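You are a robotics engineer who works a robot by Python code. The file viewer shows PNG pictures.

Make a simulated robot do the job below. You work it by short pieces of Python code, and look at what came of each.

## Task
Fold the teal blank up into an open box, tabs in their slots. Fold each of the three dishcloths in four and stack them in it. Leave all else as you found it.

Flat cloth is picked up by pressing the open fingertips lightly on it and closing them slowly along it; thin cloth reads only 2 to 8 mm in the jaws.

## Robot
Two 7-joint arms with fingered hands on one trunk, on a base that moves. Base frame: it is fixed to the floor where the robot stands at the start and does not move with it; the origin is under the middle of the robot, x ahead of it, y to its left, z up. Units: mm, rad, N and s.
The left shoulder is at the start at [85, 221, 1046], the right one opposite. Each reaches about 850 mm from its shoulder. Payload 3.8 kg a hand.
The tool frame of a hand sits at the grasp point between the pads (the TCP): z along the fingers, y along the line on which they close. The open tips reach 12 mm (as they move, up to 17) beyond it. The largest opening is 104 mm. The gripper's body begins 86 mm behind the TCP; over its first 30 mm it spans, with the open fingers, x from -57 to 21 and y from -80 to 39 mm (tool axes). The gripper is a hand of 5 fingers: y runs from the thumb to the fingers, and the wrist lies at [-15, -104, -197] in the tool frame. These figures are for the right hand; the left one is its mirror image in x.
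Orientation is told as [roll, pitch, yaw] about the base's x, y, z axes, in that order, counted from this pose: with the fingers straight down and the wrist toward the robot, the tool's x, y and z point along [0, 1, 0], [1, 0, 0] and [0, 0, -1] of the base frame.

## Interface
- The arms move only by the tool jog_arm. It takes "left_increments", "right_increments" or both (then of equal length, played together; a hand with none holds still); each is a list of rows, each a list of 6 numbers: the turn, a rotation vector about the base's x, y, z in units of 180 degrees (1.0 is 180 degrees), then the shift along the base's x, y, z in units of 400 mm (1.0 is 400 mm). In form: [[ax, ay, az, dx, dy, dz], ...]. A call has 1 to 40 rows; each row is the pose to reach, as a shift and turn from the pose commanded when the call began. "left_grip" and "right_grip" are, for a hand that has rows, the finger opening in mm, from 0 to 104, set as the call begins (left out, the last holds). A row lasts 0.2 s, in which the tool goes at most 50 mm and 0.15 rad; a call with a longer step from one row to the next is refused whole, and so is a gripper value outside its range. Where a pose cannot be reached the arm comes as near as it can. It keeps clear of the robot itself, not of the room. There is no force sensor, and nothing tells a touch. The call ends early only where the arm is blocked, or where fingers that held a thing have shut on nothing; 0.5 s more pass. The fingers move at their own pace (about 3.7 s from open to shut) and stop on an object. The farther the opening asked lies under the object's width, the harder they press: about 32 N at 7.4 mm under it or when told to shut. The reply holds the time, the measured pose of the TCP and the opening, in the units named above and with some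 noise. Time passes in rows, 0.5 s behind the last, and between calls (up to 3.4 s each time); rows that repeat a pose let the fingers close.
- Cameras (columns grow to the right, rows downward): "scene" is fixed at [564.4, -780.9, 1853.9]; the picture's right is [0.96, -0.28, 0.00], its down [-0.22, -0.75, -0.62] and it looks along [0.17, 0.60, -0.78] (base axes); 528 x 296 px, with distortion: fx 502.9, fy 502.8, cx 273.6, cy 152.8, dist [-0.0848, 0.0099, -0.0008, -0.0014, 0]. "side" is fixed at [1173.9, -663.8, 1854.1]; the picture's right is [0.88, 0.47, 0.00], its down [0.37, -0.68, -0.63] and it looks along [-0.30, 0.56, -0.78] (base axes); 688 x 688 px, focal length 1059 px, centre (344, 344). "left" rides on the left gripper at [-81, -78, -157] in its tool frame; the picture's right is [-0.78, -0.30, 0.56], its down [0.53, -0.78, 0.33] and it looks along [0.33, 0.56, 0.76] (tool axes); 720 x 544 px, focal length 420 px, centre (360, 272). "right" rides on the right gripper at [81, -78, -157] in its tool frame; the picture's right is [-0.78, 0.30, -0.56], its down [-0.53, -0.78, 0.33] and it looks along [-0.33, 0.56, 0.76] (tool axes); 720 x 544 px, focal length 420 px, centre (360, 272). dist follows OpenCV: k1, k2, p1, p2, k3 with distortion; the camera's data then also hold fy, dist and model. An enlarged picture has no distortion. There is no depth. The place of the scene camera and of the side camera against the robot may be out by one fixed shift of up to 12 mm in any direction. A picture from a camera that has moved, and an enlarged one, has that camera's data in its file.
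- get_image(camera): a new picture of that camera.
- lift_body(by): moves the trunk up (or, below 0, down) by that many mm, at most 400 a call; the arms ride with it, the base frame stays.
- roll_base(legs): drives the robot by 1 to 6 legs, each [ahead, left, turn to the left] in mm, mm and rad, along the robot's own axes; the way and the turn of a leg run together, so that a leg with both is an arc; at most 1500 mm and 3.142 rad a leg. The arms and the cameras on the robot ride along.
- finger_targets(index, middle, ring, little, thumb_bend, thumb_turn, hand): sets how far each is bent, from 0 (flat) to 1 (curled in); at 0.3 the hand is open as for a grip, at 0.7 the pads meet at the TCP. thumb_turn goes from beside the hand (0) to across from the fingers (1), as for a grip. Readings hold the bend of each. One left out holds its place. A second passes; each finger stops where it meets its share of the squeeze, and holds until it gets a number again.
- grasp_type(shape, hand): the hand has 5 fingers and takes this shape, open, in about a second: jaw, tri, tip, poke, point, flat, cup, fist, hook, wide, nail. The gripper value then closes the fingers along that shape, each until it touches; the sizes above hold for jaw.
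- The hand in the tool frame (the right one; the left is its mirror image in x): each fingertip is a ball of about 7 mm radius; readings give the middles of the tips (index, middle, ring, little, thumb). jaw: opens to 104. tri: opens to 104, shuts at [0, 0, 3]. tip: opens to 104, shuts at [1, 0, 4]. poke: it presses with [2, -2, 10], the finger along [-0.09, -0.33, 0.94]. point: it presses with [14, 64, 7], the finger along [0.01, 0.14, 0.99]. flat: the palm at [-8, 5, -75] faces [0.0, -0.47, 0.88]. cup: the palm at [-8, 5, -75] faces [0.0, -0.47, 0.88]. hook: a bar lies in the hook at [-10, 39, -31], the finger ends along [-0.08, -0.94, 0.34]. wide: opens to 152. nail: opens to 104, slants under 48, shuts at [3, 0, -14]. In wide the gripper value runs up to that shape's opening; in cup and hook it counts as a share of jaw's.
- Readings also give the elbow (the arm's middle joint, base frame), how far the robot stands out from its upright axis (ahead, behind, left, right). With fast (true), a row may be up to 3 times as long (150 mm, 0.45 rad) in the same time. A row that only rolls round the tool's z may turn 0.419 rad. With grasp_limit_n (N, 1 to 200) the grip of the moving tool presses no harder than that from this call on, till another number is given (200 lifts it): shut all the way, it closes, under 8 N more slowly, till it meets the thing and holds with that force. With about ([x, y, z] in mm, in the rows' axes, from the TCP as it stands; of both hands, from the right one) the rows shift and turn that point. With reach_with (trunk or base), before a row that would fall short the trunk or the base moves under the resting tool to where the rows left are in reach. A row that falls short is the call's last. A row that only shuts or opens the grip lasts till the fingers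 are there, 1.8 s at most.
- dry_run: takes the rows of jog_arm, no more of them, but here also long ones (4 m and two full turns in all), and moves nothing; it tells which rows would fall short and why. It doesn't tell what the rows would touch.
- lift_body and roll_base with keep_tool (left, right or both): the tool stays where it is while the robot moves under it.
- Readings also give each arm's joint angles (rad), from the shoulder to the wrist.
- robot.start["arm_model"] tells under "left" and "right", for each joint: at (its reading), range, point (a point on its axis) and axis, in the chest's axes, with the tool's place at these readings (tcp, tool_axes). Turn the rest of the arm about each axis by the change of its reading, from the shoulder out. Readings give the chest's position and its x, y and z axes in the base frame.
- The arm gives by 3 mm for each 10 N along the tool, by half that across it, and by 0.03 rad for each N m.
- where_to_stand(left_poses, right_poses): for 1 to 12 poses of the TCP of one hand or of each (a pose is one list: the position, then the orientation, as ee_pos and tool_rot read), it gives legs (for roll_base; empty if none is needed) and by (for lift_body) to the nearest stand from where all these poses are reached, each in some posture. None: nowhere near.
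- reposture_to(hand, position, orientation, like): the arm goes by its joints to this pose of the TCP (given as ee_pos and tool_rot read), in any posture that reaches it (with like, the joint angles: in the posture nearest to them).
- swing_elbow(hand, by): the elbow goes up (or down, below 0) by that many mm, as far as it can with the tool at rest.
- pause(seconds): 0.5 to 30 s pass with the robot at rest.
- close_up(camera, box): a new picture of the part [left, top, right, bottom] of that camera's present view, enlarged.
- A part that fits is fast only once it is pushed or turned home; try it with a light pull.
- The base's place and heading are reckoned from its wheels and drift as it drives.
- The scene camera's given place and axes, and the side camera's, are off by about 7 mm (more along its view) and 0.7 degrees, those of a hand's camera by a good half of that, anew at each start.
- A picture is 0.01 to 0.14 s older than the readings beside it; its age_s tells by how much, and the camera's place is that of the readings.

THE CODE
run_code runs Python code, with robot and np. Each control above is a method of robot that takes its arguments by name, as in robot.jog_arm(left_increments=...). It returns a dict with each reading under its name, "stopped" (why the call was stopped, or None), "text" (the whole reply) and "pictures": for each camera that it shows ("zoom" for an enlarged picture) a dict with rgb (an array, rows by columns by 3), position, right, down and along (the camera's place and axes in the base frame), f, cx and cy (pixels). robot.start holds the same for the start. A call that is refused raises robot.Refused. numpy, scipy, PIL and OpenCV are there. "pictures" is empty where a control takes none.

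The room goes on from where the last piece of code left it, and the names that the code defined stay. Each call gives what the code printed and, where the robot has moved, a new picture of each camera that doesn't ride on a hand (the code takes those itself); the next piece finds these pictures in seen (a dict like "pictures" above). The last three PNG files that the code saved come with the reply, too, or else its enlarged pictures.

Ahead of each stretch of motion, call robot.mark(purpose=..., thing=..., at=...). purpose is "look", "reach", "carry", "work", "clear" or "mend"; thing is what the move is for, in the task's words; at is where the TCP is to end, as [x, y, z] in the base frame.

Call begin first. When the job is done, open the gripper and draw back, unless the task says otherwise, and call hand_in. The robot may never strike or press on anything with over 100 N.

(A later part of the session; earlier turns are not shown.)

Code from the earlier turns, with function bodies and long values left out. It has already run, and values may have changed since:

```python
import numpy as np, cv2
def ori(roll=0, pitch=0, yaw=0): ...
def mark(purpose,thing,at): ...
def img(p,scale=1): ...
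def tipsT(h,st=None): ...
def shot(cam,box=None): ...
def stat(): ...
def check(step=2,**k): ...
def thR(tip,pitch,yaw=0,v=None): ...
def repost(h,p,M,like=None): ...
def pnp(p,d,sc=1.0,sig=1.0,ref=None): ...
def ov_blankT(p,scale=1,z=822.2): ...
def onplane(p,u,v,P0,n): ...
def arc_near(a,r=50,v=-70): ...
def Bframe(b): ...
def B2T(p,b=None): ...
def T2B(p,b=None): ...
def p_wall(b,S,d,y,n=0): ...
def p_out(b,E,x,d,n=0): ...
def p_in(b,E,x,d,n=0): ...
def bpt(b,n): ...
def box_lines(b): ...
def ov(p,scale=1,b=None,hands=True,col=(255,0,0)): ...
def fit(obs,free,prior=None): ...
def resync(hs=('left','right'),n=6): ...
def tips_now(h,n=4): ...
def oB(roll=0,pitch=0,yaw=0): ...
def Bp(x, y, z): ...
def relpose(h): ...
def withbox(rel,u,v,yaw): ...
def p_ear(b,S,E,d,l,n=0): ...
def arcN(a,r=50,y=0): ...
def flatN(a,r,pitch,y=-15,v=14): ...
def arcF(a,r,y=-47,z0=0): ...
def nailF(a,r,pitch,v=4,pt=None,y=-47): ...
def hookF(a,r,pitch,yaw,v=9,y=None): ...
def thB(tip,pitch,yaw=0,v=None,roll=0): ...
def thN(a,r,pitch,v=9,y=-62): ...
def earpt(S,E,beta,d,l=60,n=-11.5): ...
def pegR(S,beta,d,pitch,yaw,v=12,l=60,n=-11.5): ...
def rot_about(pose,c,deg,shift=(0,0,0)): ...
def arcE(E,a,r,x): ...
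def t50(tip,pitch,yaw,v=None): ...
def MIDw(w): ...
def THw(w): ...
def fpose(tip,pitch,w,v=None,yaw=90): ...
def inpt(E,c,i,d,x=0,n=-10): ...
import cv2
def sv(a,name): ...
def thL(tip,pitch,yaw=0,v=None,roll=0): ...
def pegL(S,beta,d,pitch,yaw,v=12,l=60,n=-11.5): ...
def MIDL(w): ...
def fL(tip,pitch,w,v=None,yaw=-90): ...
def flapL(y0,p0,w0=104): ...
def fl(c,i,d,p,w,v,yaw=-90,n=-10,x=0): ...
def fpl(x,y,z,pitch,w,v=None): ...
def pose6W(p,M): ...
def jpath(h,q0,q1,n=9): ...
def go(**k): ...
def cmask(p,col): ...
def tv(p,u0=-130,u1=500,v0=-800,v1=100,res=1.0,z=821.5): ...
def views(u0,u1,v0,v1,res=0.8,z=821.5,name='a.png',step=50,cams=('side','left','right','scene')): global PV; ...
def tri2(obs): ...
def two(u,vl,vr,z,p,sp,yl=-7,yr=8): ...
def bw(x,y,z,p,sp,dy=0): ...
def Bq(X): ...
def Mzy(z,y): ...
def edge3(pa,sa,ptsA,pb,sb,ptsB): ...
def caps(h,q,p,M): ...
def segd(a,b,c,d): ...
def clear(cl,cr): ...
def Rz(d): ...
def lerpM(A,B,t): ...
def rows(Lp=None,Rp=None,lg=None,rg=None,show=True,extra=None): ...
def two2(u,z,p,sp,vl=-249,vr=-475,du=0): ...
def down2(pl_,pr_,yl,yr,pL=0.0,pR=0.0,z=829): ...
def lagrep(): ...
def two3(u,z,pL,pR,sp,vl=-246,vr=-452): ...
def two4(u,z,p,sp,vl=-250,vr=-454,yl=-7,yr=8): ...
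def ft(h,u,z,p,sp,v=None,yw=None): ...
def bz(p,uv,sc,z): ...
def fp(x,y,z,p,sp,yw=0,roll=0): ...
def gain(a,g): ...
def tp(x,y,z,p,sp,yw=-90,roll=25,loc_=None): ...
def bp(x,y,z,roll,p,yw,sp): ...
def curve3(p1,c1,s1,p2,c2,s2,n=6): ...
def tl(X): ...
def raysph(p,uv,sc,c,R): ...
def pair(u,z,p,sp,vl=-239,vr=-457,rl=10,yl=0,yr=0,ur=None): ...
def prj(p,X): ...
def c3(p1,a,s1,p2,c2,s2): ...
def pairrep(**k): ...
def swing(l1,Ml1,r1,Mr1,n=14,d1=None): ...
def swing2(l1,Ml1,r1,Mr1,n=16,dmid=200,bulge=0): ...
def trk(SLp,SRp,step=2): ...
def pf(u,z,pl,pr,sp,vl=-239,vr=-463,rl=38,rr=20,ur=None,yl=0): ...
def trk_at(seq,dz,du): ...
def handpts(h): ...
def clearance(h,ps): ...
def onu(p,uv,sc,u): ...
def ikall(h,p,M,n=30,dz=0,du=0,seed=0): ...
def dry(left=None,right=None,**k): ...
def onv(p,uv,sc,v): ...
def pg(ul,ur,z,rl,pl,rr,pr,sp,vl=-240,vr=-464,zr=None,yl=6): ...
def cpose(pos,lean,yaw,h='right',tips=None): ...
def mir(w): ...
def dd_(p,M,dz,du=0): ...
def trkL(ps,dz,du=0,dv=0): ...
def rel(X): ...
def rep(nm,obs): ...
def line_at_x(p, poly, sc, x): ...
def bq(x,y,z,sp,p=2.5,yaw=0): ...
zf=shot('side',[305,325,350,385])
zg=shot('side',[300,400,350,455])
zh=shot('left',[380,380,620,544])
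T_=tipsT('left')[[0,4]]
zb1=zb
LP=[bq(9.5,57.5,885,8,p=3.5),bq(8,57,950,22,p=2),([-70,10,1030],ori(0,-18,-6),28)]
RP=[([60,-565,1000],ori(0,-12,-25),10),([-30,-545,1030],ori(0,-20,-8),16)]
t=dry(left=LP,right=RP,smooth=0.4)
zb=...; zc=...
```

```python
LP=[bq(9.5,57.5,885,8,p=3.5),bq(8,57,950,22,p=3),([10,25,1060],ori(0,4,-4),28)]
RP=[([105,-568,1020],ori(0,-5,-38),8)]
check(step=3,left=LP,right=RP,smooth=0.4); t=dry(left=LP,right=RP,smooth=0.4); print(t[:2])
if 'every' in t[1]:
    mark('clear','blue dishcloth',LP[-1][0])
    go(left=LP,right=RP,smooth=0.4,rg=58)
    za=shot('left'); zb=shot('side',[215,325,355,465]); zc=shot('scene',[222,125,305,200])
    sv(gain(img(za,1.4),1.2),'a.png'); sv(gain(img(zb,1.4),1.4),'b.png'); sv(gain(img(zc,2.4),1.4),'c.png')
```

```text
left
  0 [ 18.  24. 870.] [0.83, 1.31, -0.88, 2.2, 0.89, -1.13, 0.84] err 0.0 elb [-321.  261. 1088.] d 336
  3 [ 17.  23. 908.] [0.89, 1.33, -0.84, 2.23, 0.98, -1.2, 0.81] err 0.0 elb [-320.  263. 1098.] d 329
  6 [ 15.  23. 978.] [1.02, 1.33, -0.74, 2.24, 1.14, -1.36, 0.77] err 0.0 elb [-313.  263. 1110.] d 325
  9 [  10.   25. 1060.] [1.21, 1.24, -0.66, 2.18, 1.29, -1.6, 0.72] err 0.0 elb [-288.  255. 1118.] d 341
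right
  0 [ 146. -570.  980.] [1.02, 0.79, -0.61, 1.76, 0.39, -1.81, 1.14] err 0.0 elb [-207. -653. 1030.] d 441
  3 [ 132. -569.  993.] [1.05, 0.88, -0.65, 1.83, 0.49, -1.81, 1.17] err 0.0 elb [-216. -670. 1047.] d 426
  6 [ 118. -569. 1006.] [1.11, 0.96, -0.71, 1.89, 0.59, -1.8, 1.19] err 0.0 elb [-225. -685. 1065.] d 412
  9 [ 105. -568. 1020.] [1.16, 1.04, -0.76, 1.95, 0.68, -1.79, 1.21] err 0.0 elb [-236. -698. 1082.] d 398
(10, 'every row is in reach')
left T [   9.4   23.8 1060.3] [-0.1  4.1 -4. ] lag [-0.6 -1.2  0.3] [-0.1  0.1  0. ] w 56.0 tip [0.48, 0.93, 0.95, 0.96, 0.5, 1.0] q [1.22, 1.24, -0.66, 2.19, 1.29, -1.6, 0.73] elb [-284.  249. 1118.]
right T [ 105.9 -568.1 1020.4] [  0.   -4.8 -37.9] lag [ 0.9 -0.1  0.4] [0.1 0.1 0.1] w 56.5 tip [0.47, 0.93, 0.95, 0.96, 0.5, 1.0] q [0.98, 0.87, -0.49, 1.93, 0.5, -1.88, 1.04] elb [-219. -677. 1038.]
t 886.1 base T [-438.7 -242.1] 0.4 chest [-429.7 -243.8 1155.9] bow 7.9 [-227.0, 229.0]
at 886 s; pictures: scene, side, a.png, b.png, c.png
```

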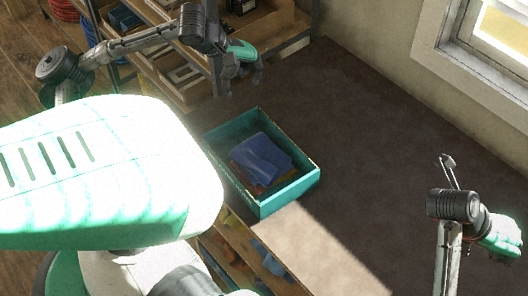

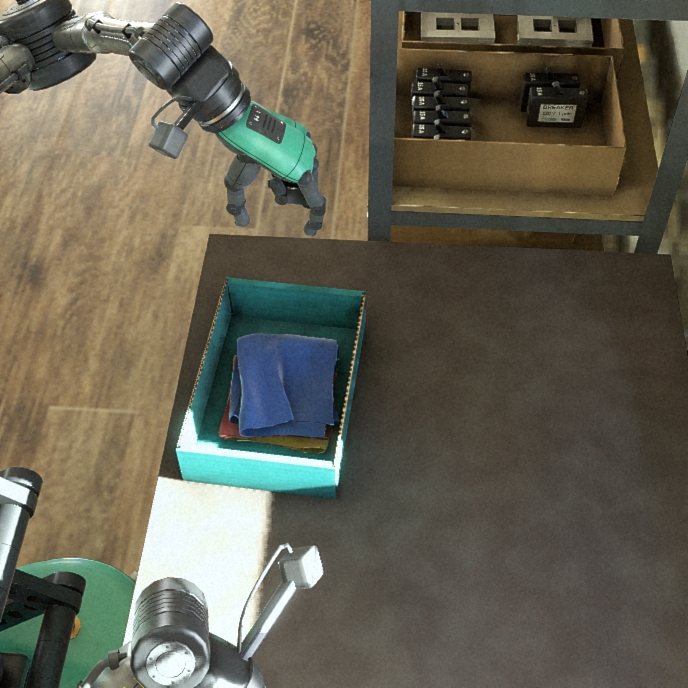

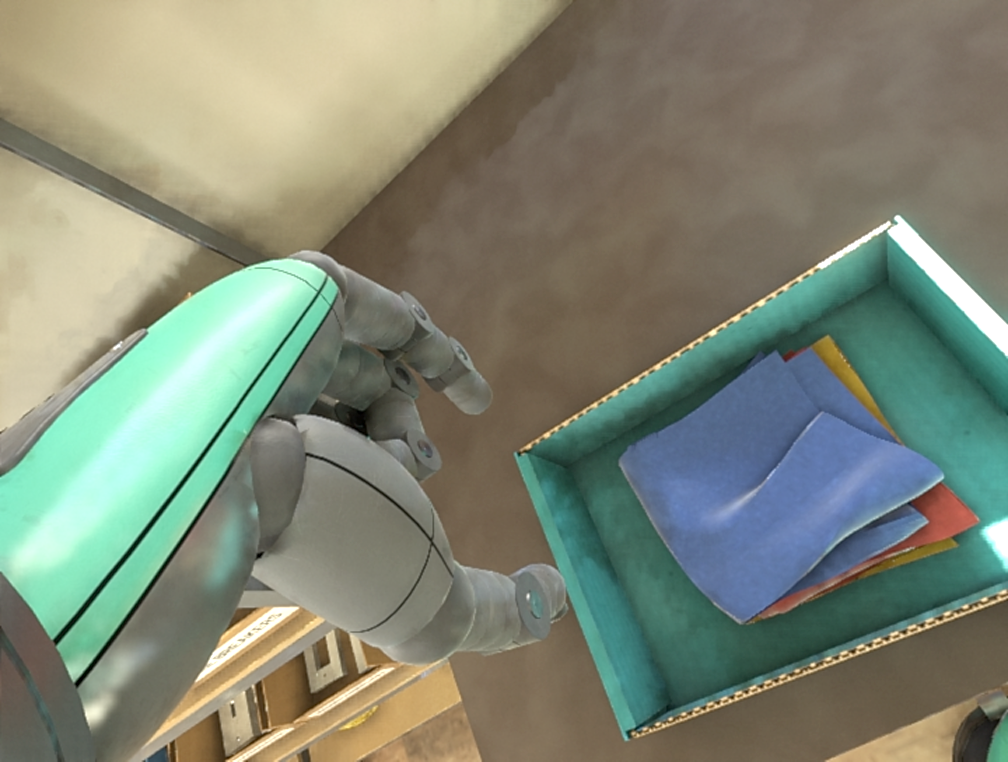

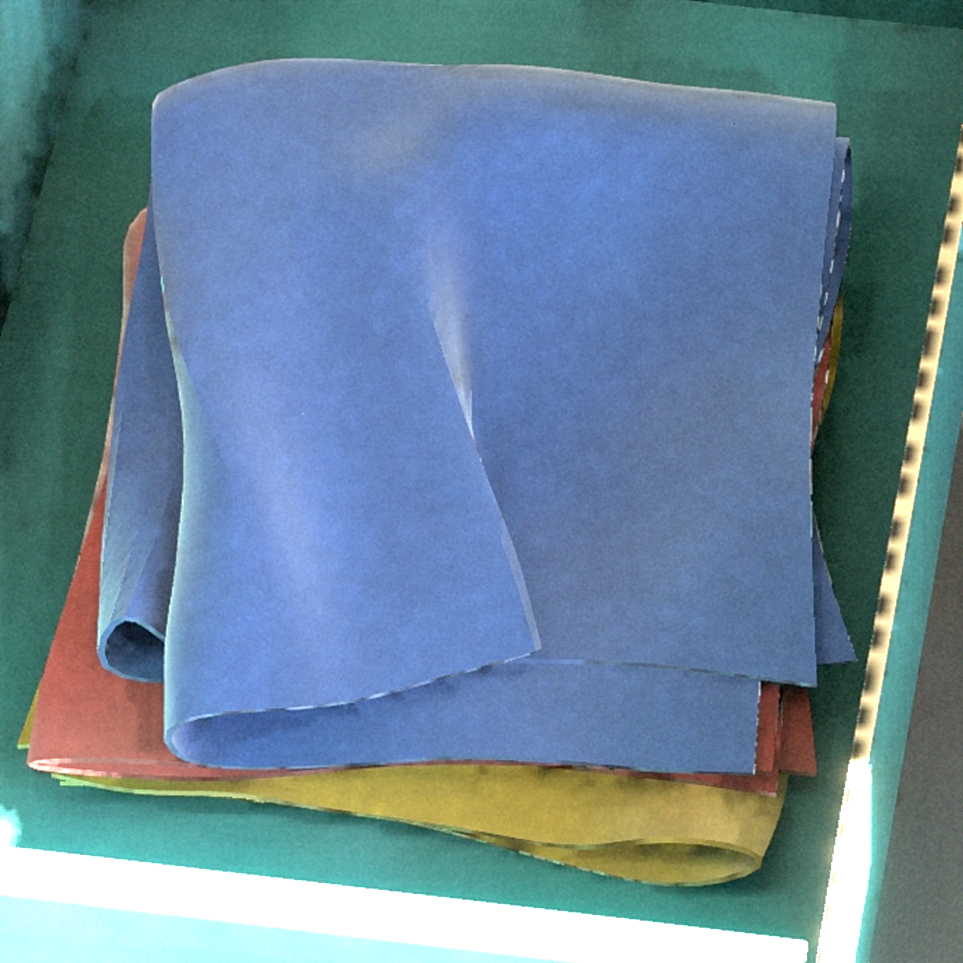

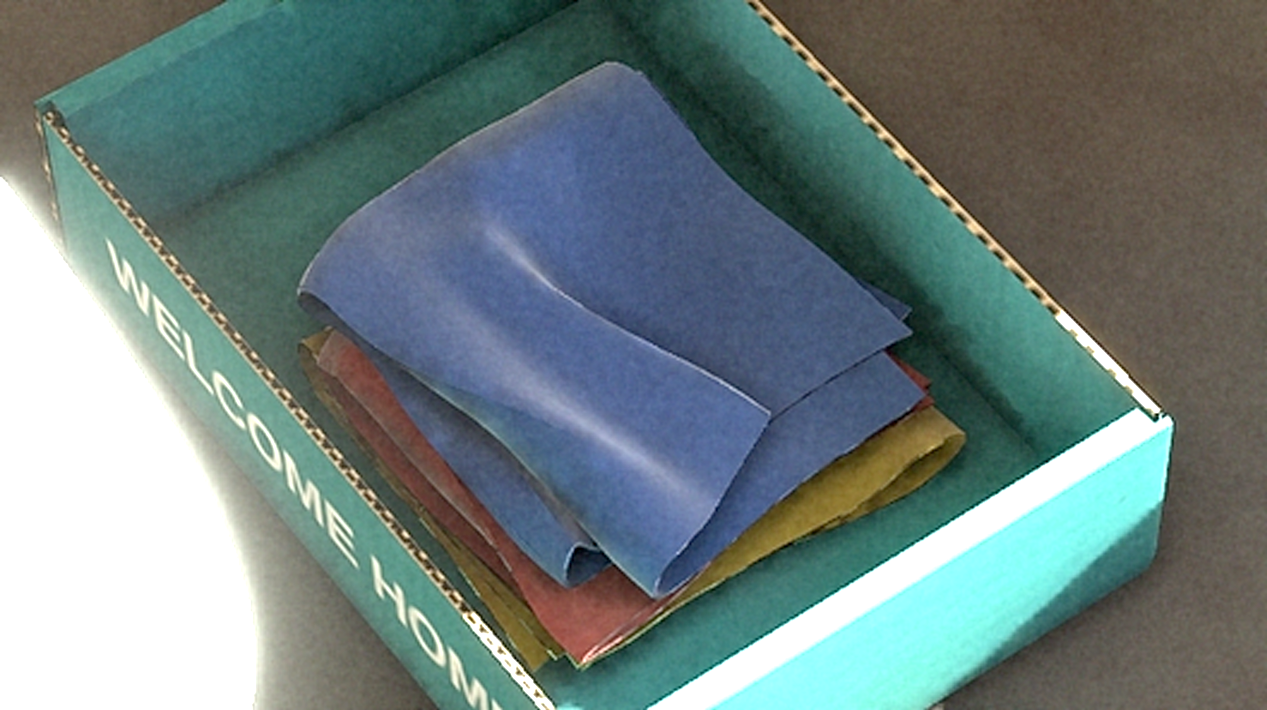

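```python
rep('top corner',[(zb,(816,685),1.4),(zc,(914,335),2.4)]); rep('2nd corner',[(zb,(754,773),1.4),(zc,(926,396),2.4)]); rep('lower corner',[(zb,(853,660),1.4),(zc,(910,307),2.4)])
zB=shot('side',[150,260,400,510]); zC=shot('scene',[190,95,335,230]); zL=shot('left',[340,130,720,544])
sv(np.hstack([gain(img(zB,1.2),1.3),cv2.resize(gain(img(zL,1),1.2),(1093,826))]),'a.png'); sv(gain(img(zC,2.4),1.3),'b.png')
s0=robot.start['pictures']; n1=shot('side'); n2=shot('scene')
top=np.hstack([s0['side']['rgb'],n1['rgb']]); bot=np.hstack([cv2.resize(s0['scene']['rgb'],(688,386)),cv2.resize(n2['rgb'],(688,386))])
sv(np.vstack([top,bot]),'c.png')
```

```text
top corner [ 71. -45.] 843.1 [0.3, 0.3]
2nd corner [ 63. -61.] 839.3 [0.1, 0.1]
lower corner [ 77. -37.] 841.5 [0.6, 0.6]
at 886 s; pictures: a.png, b.png, c.png
```

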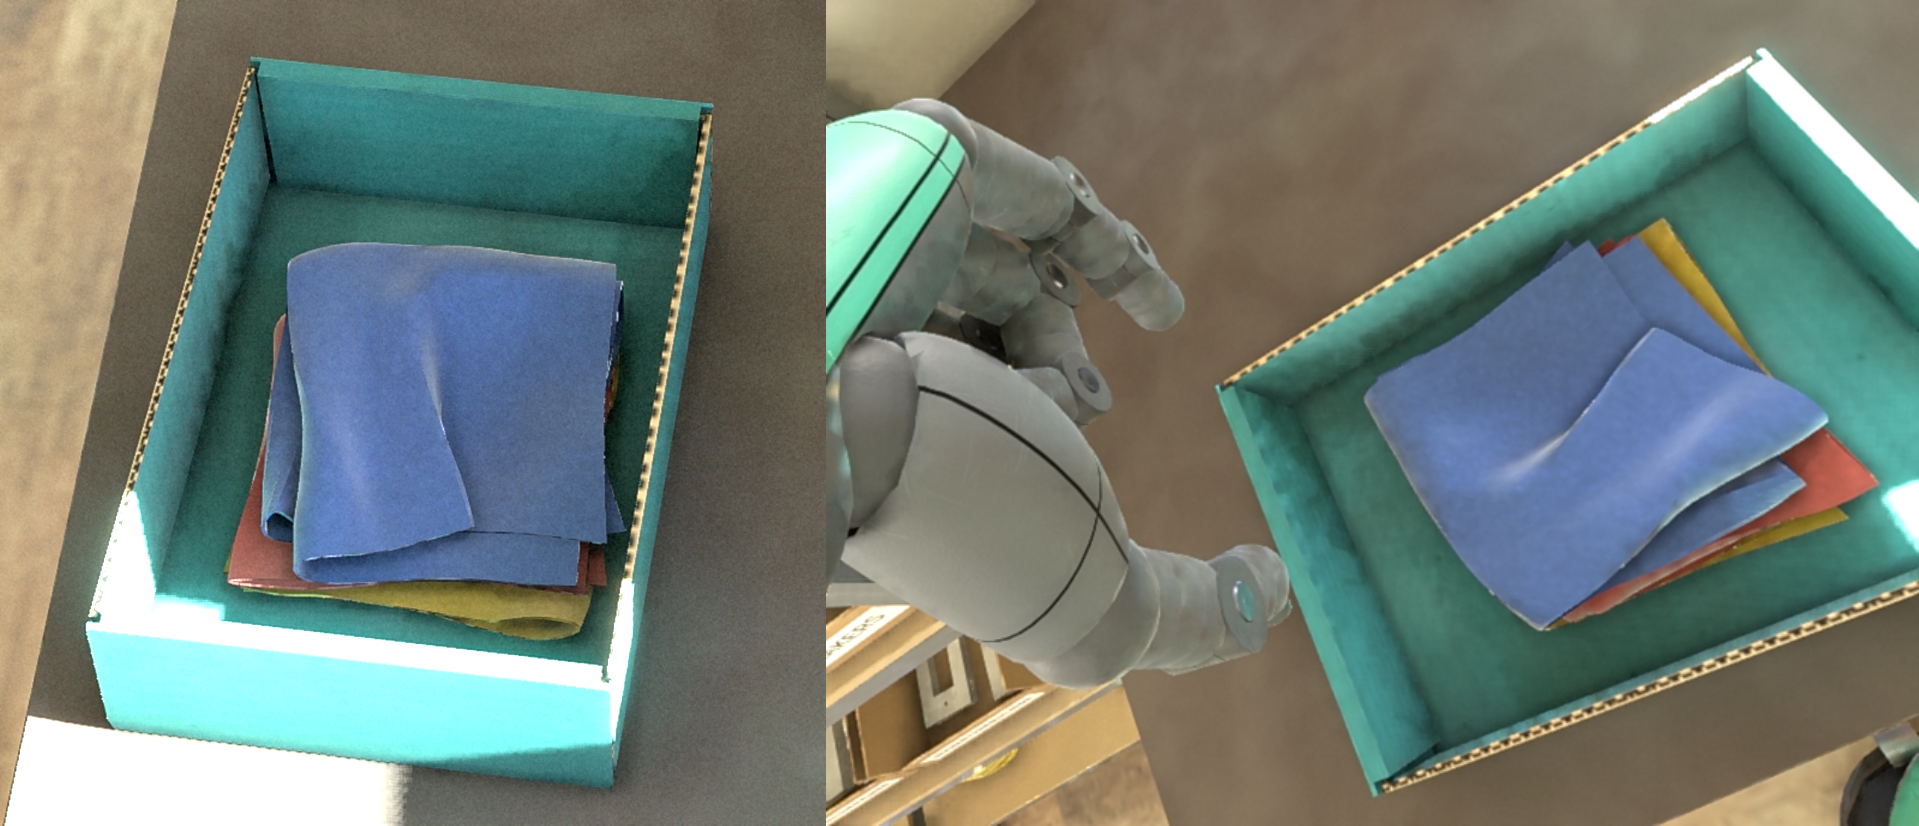

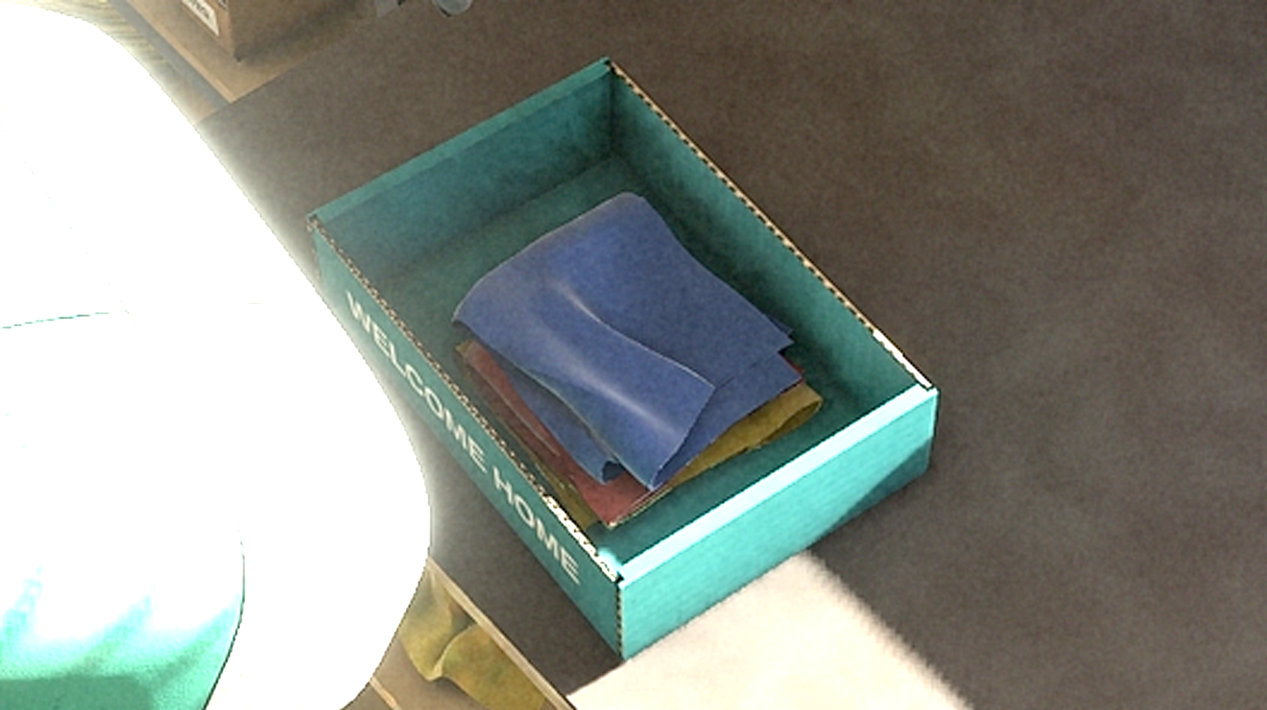

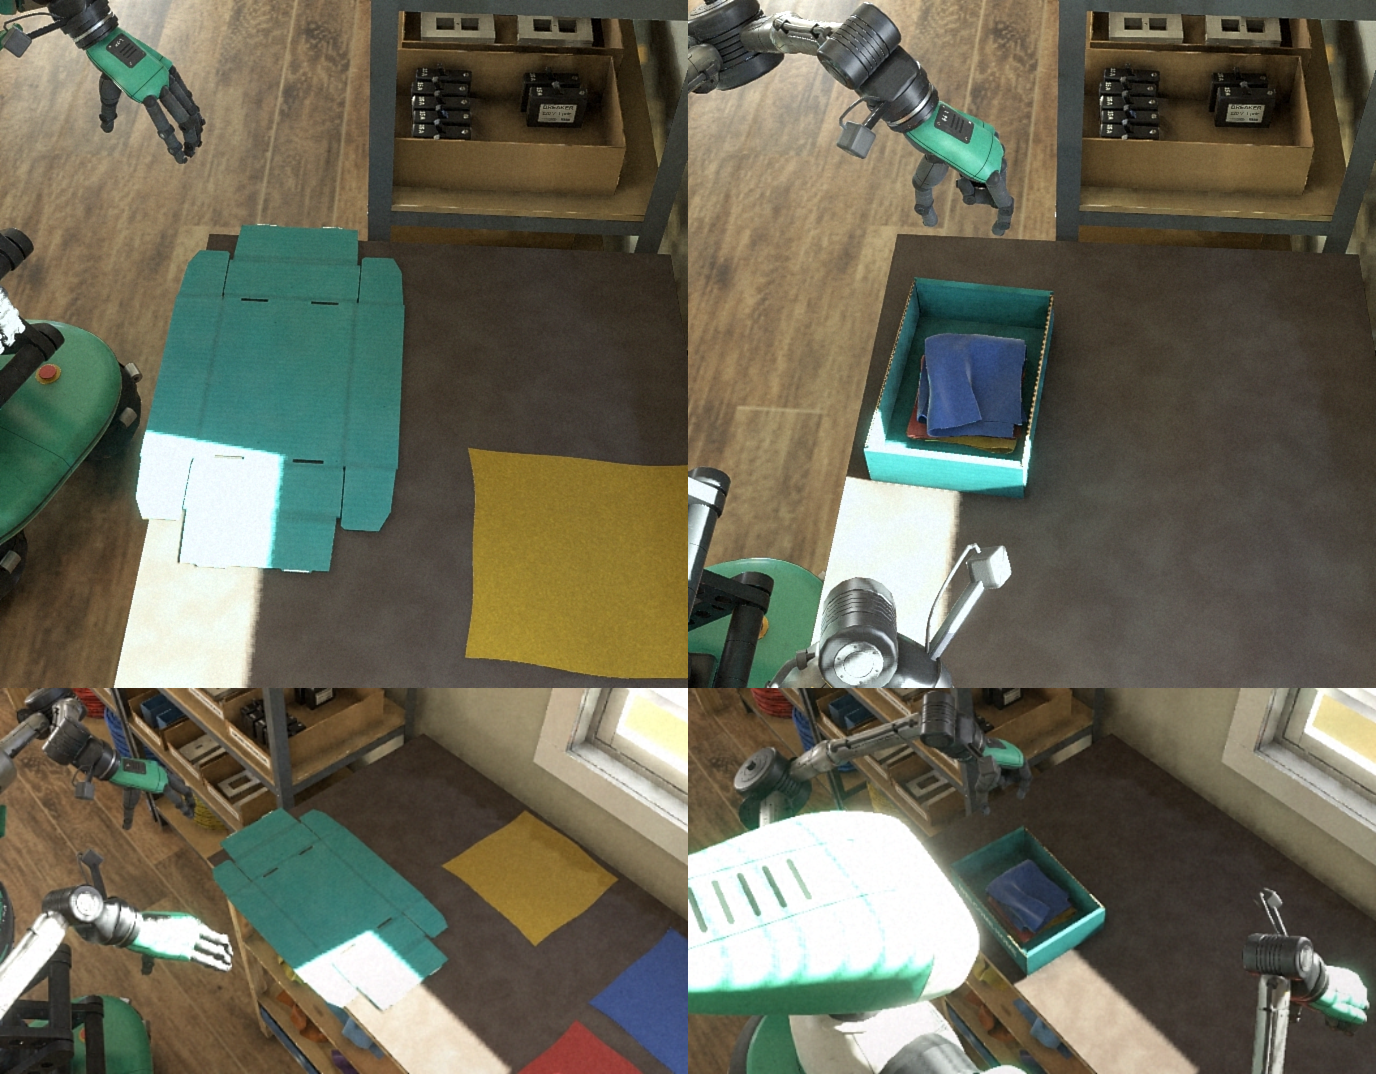

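Request:
hand_in()

```text
Handed in.
```

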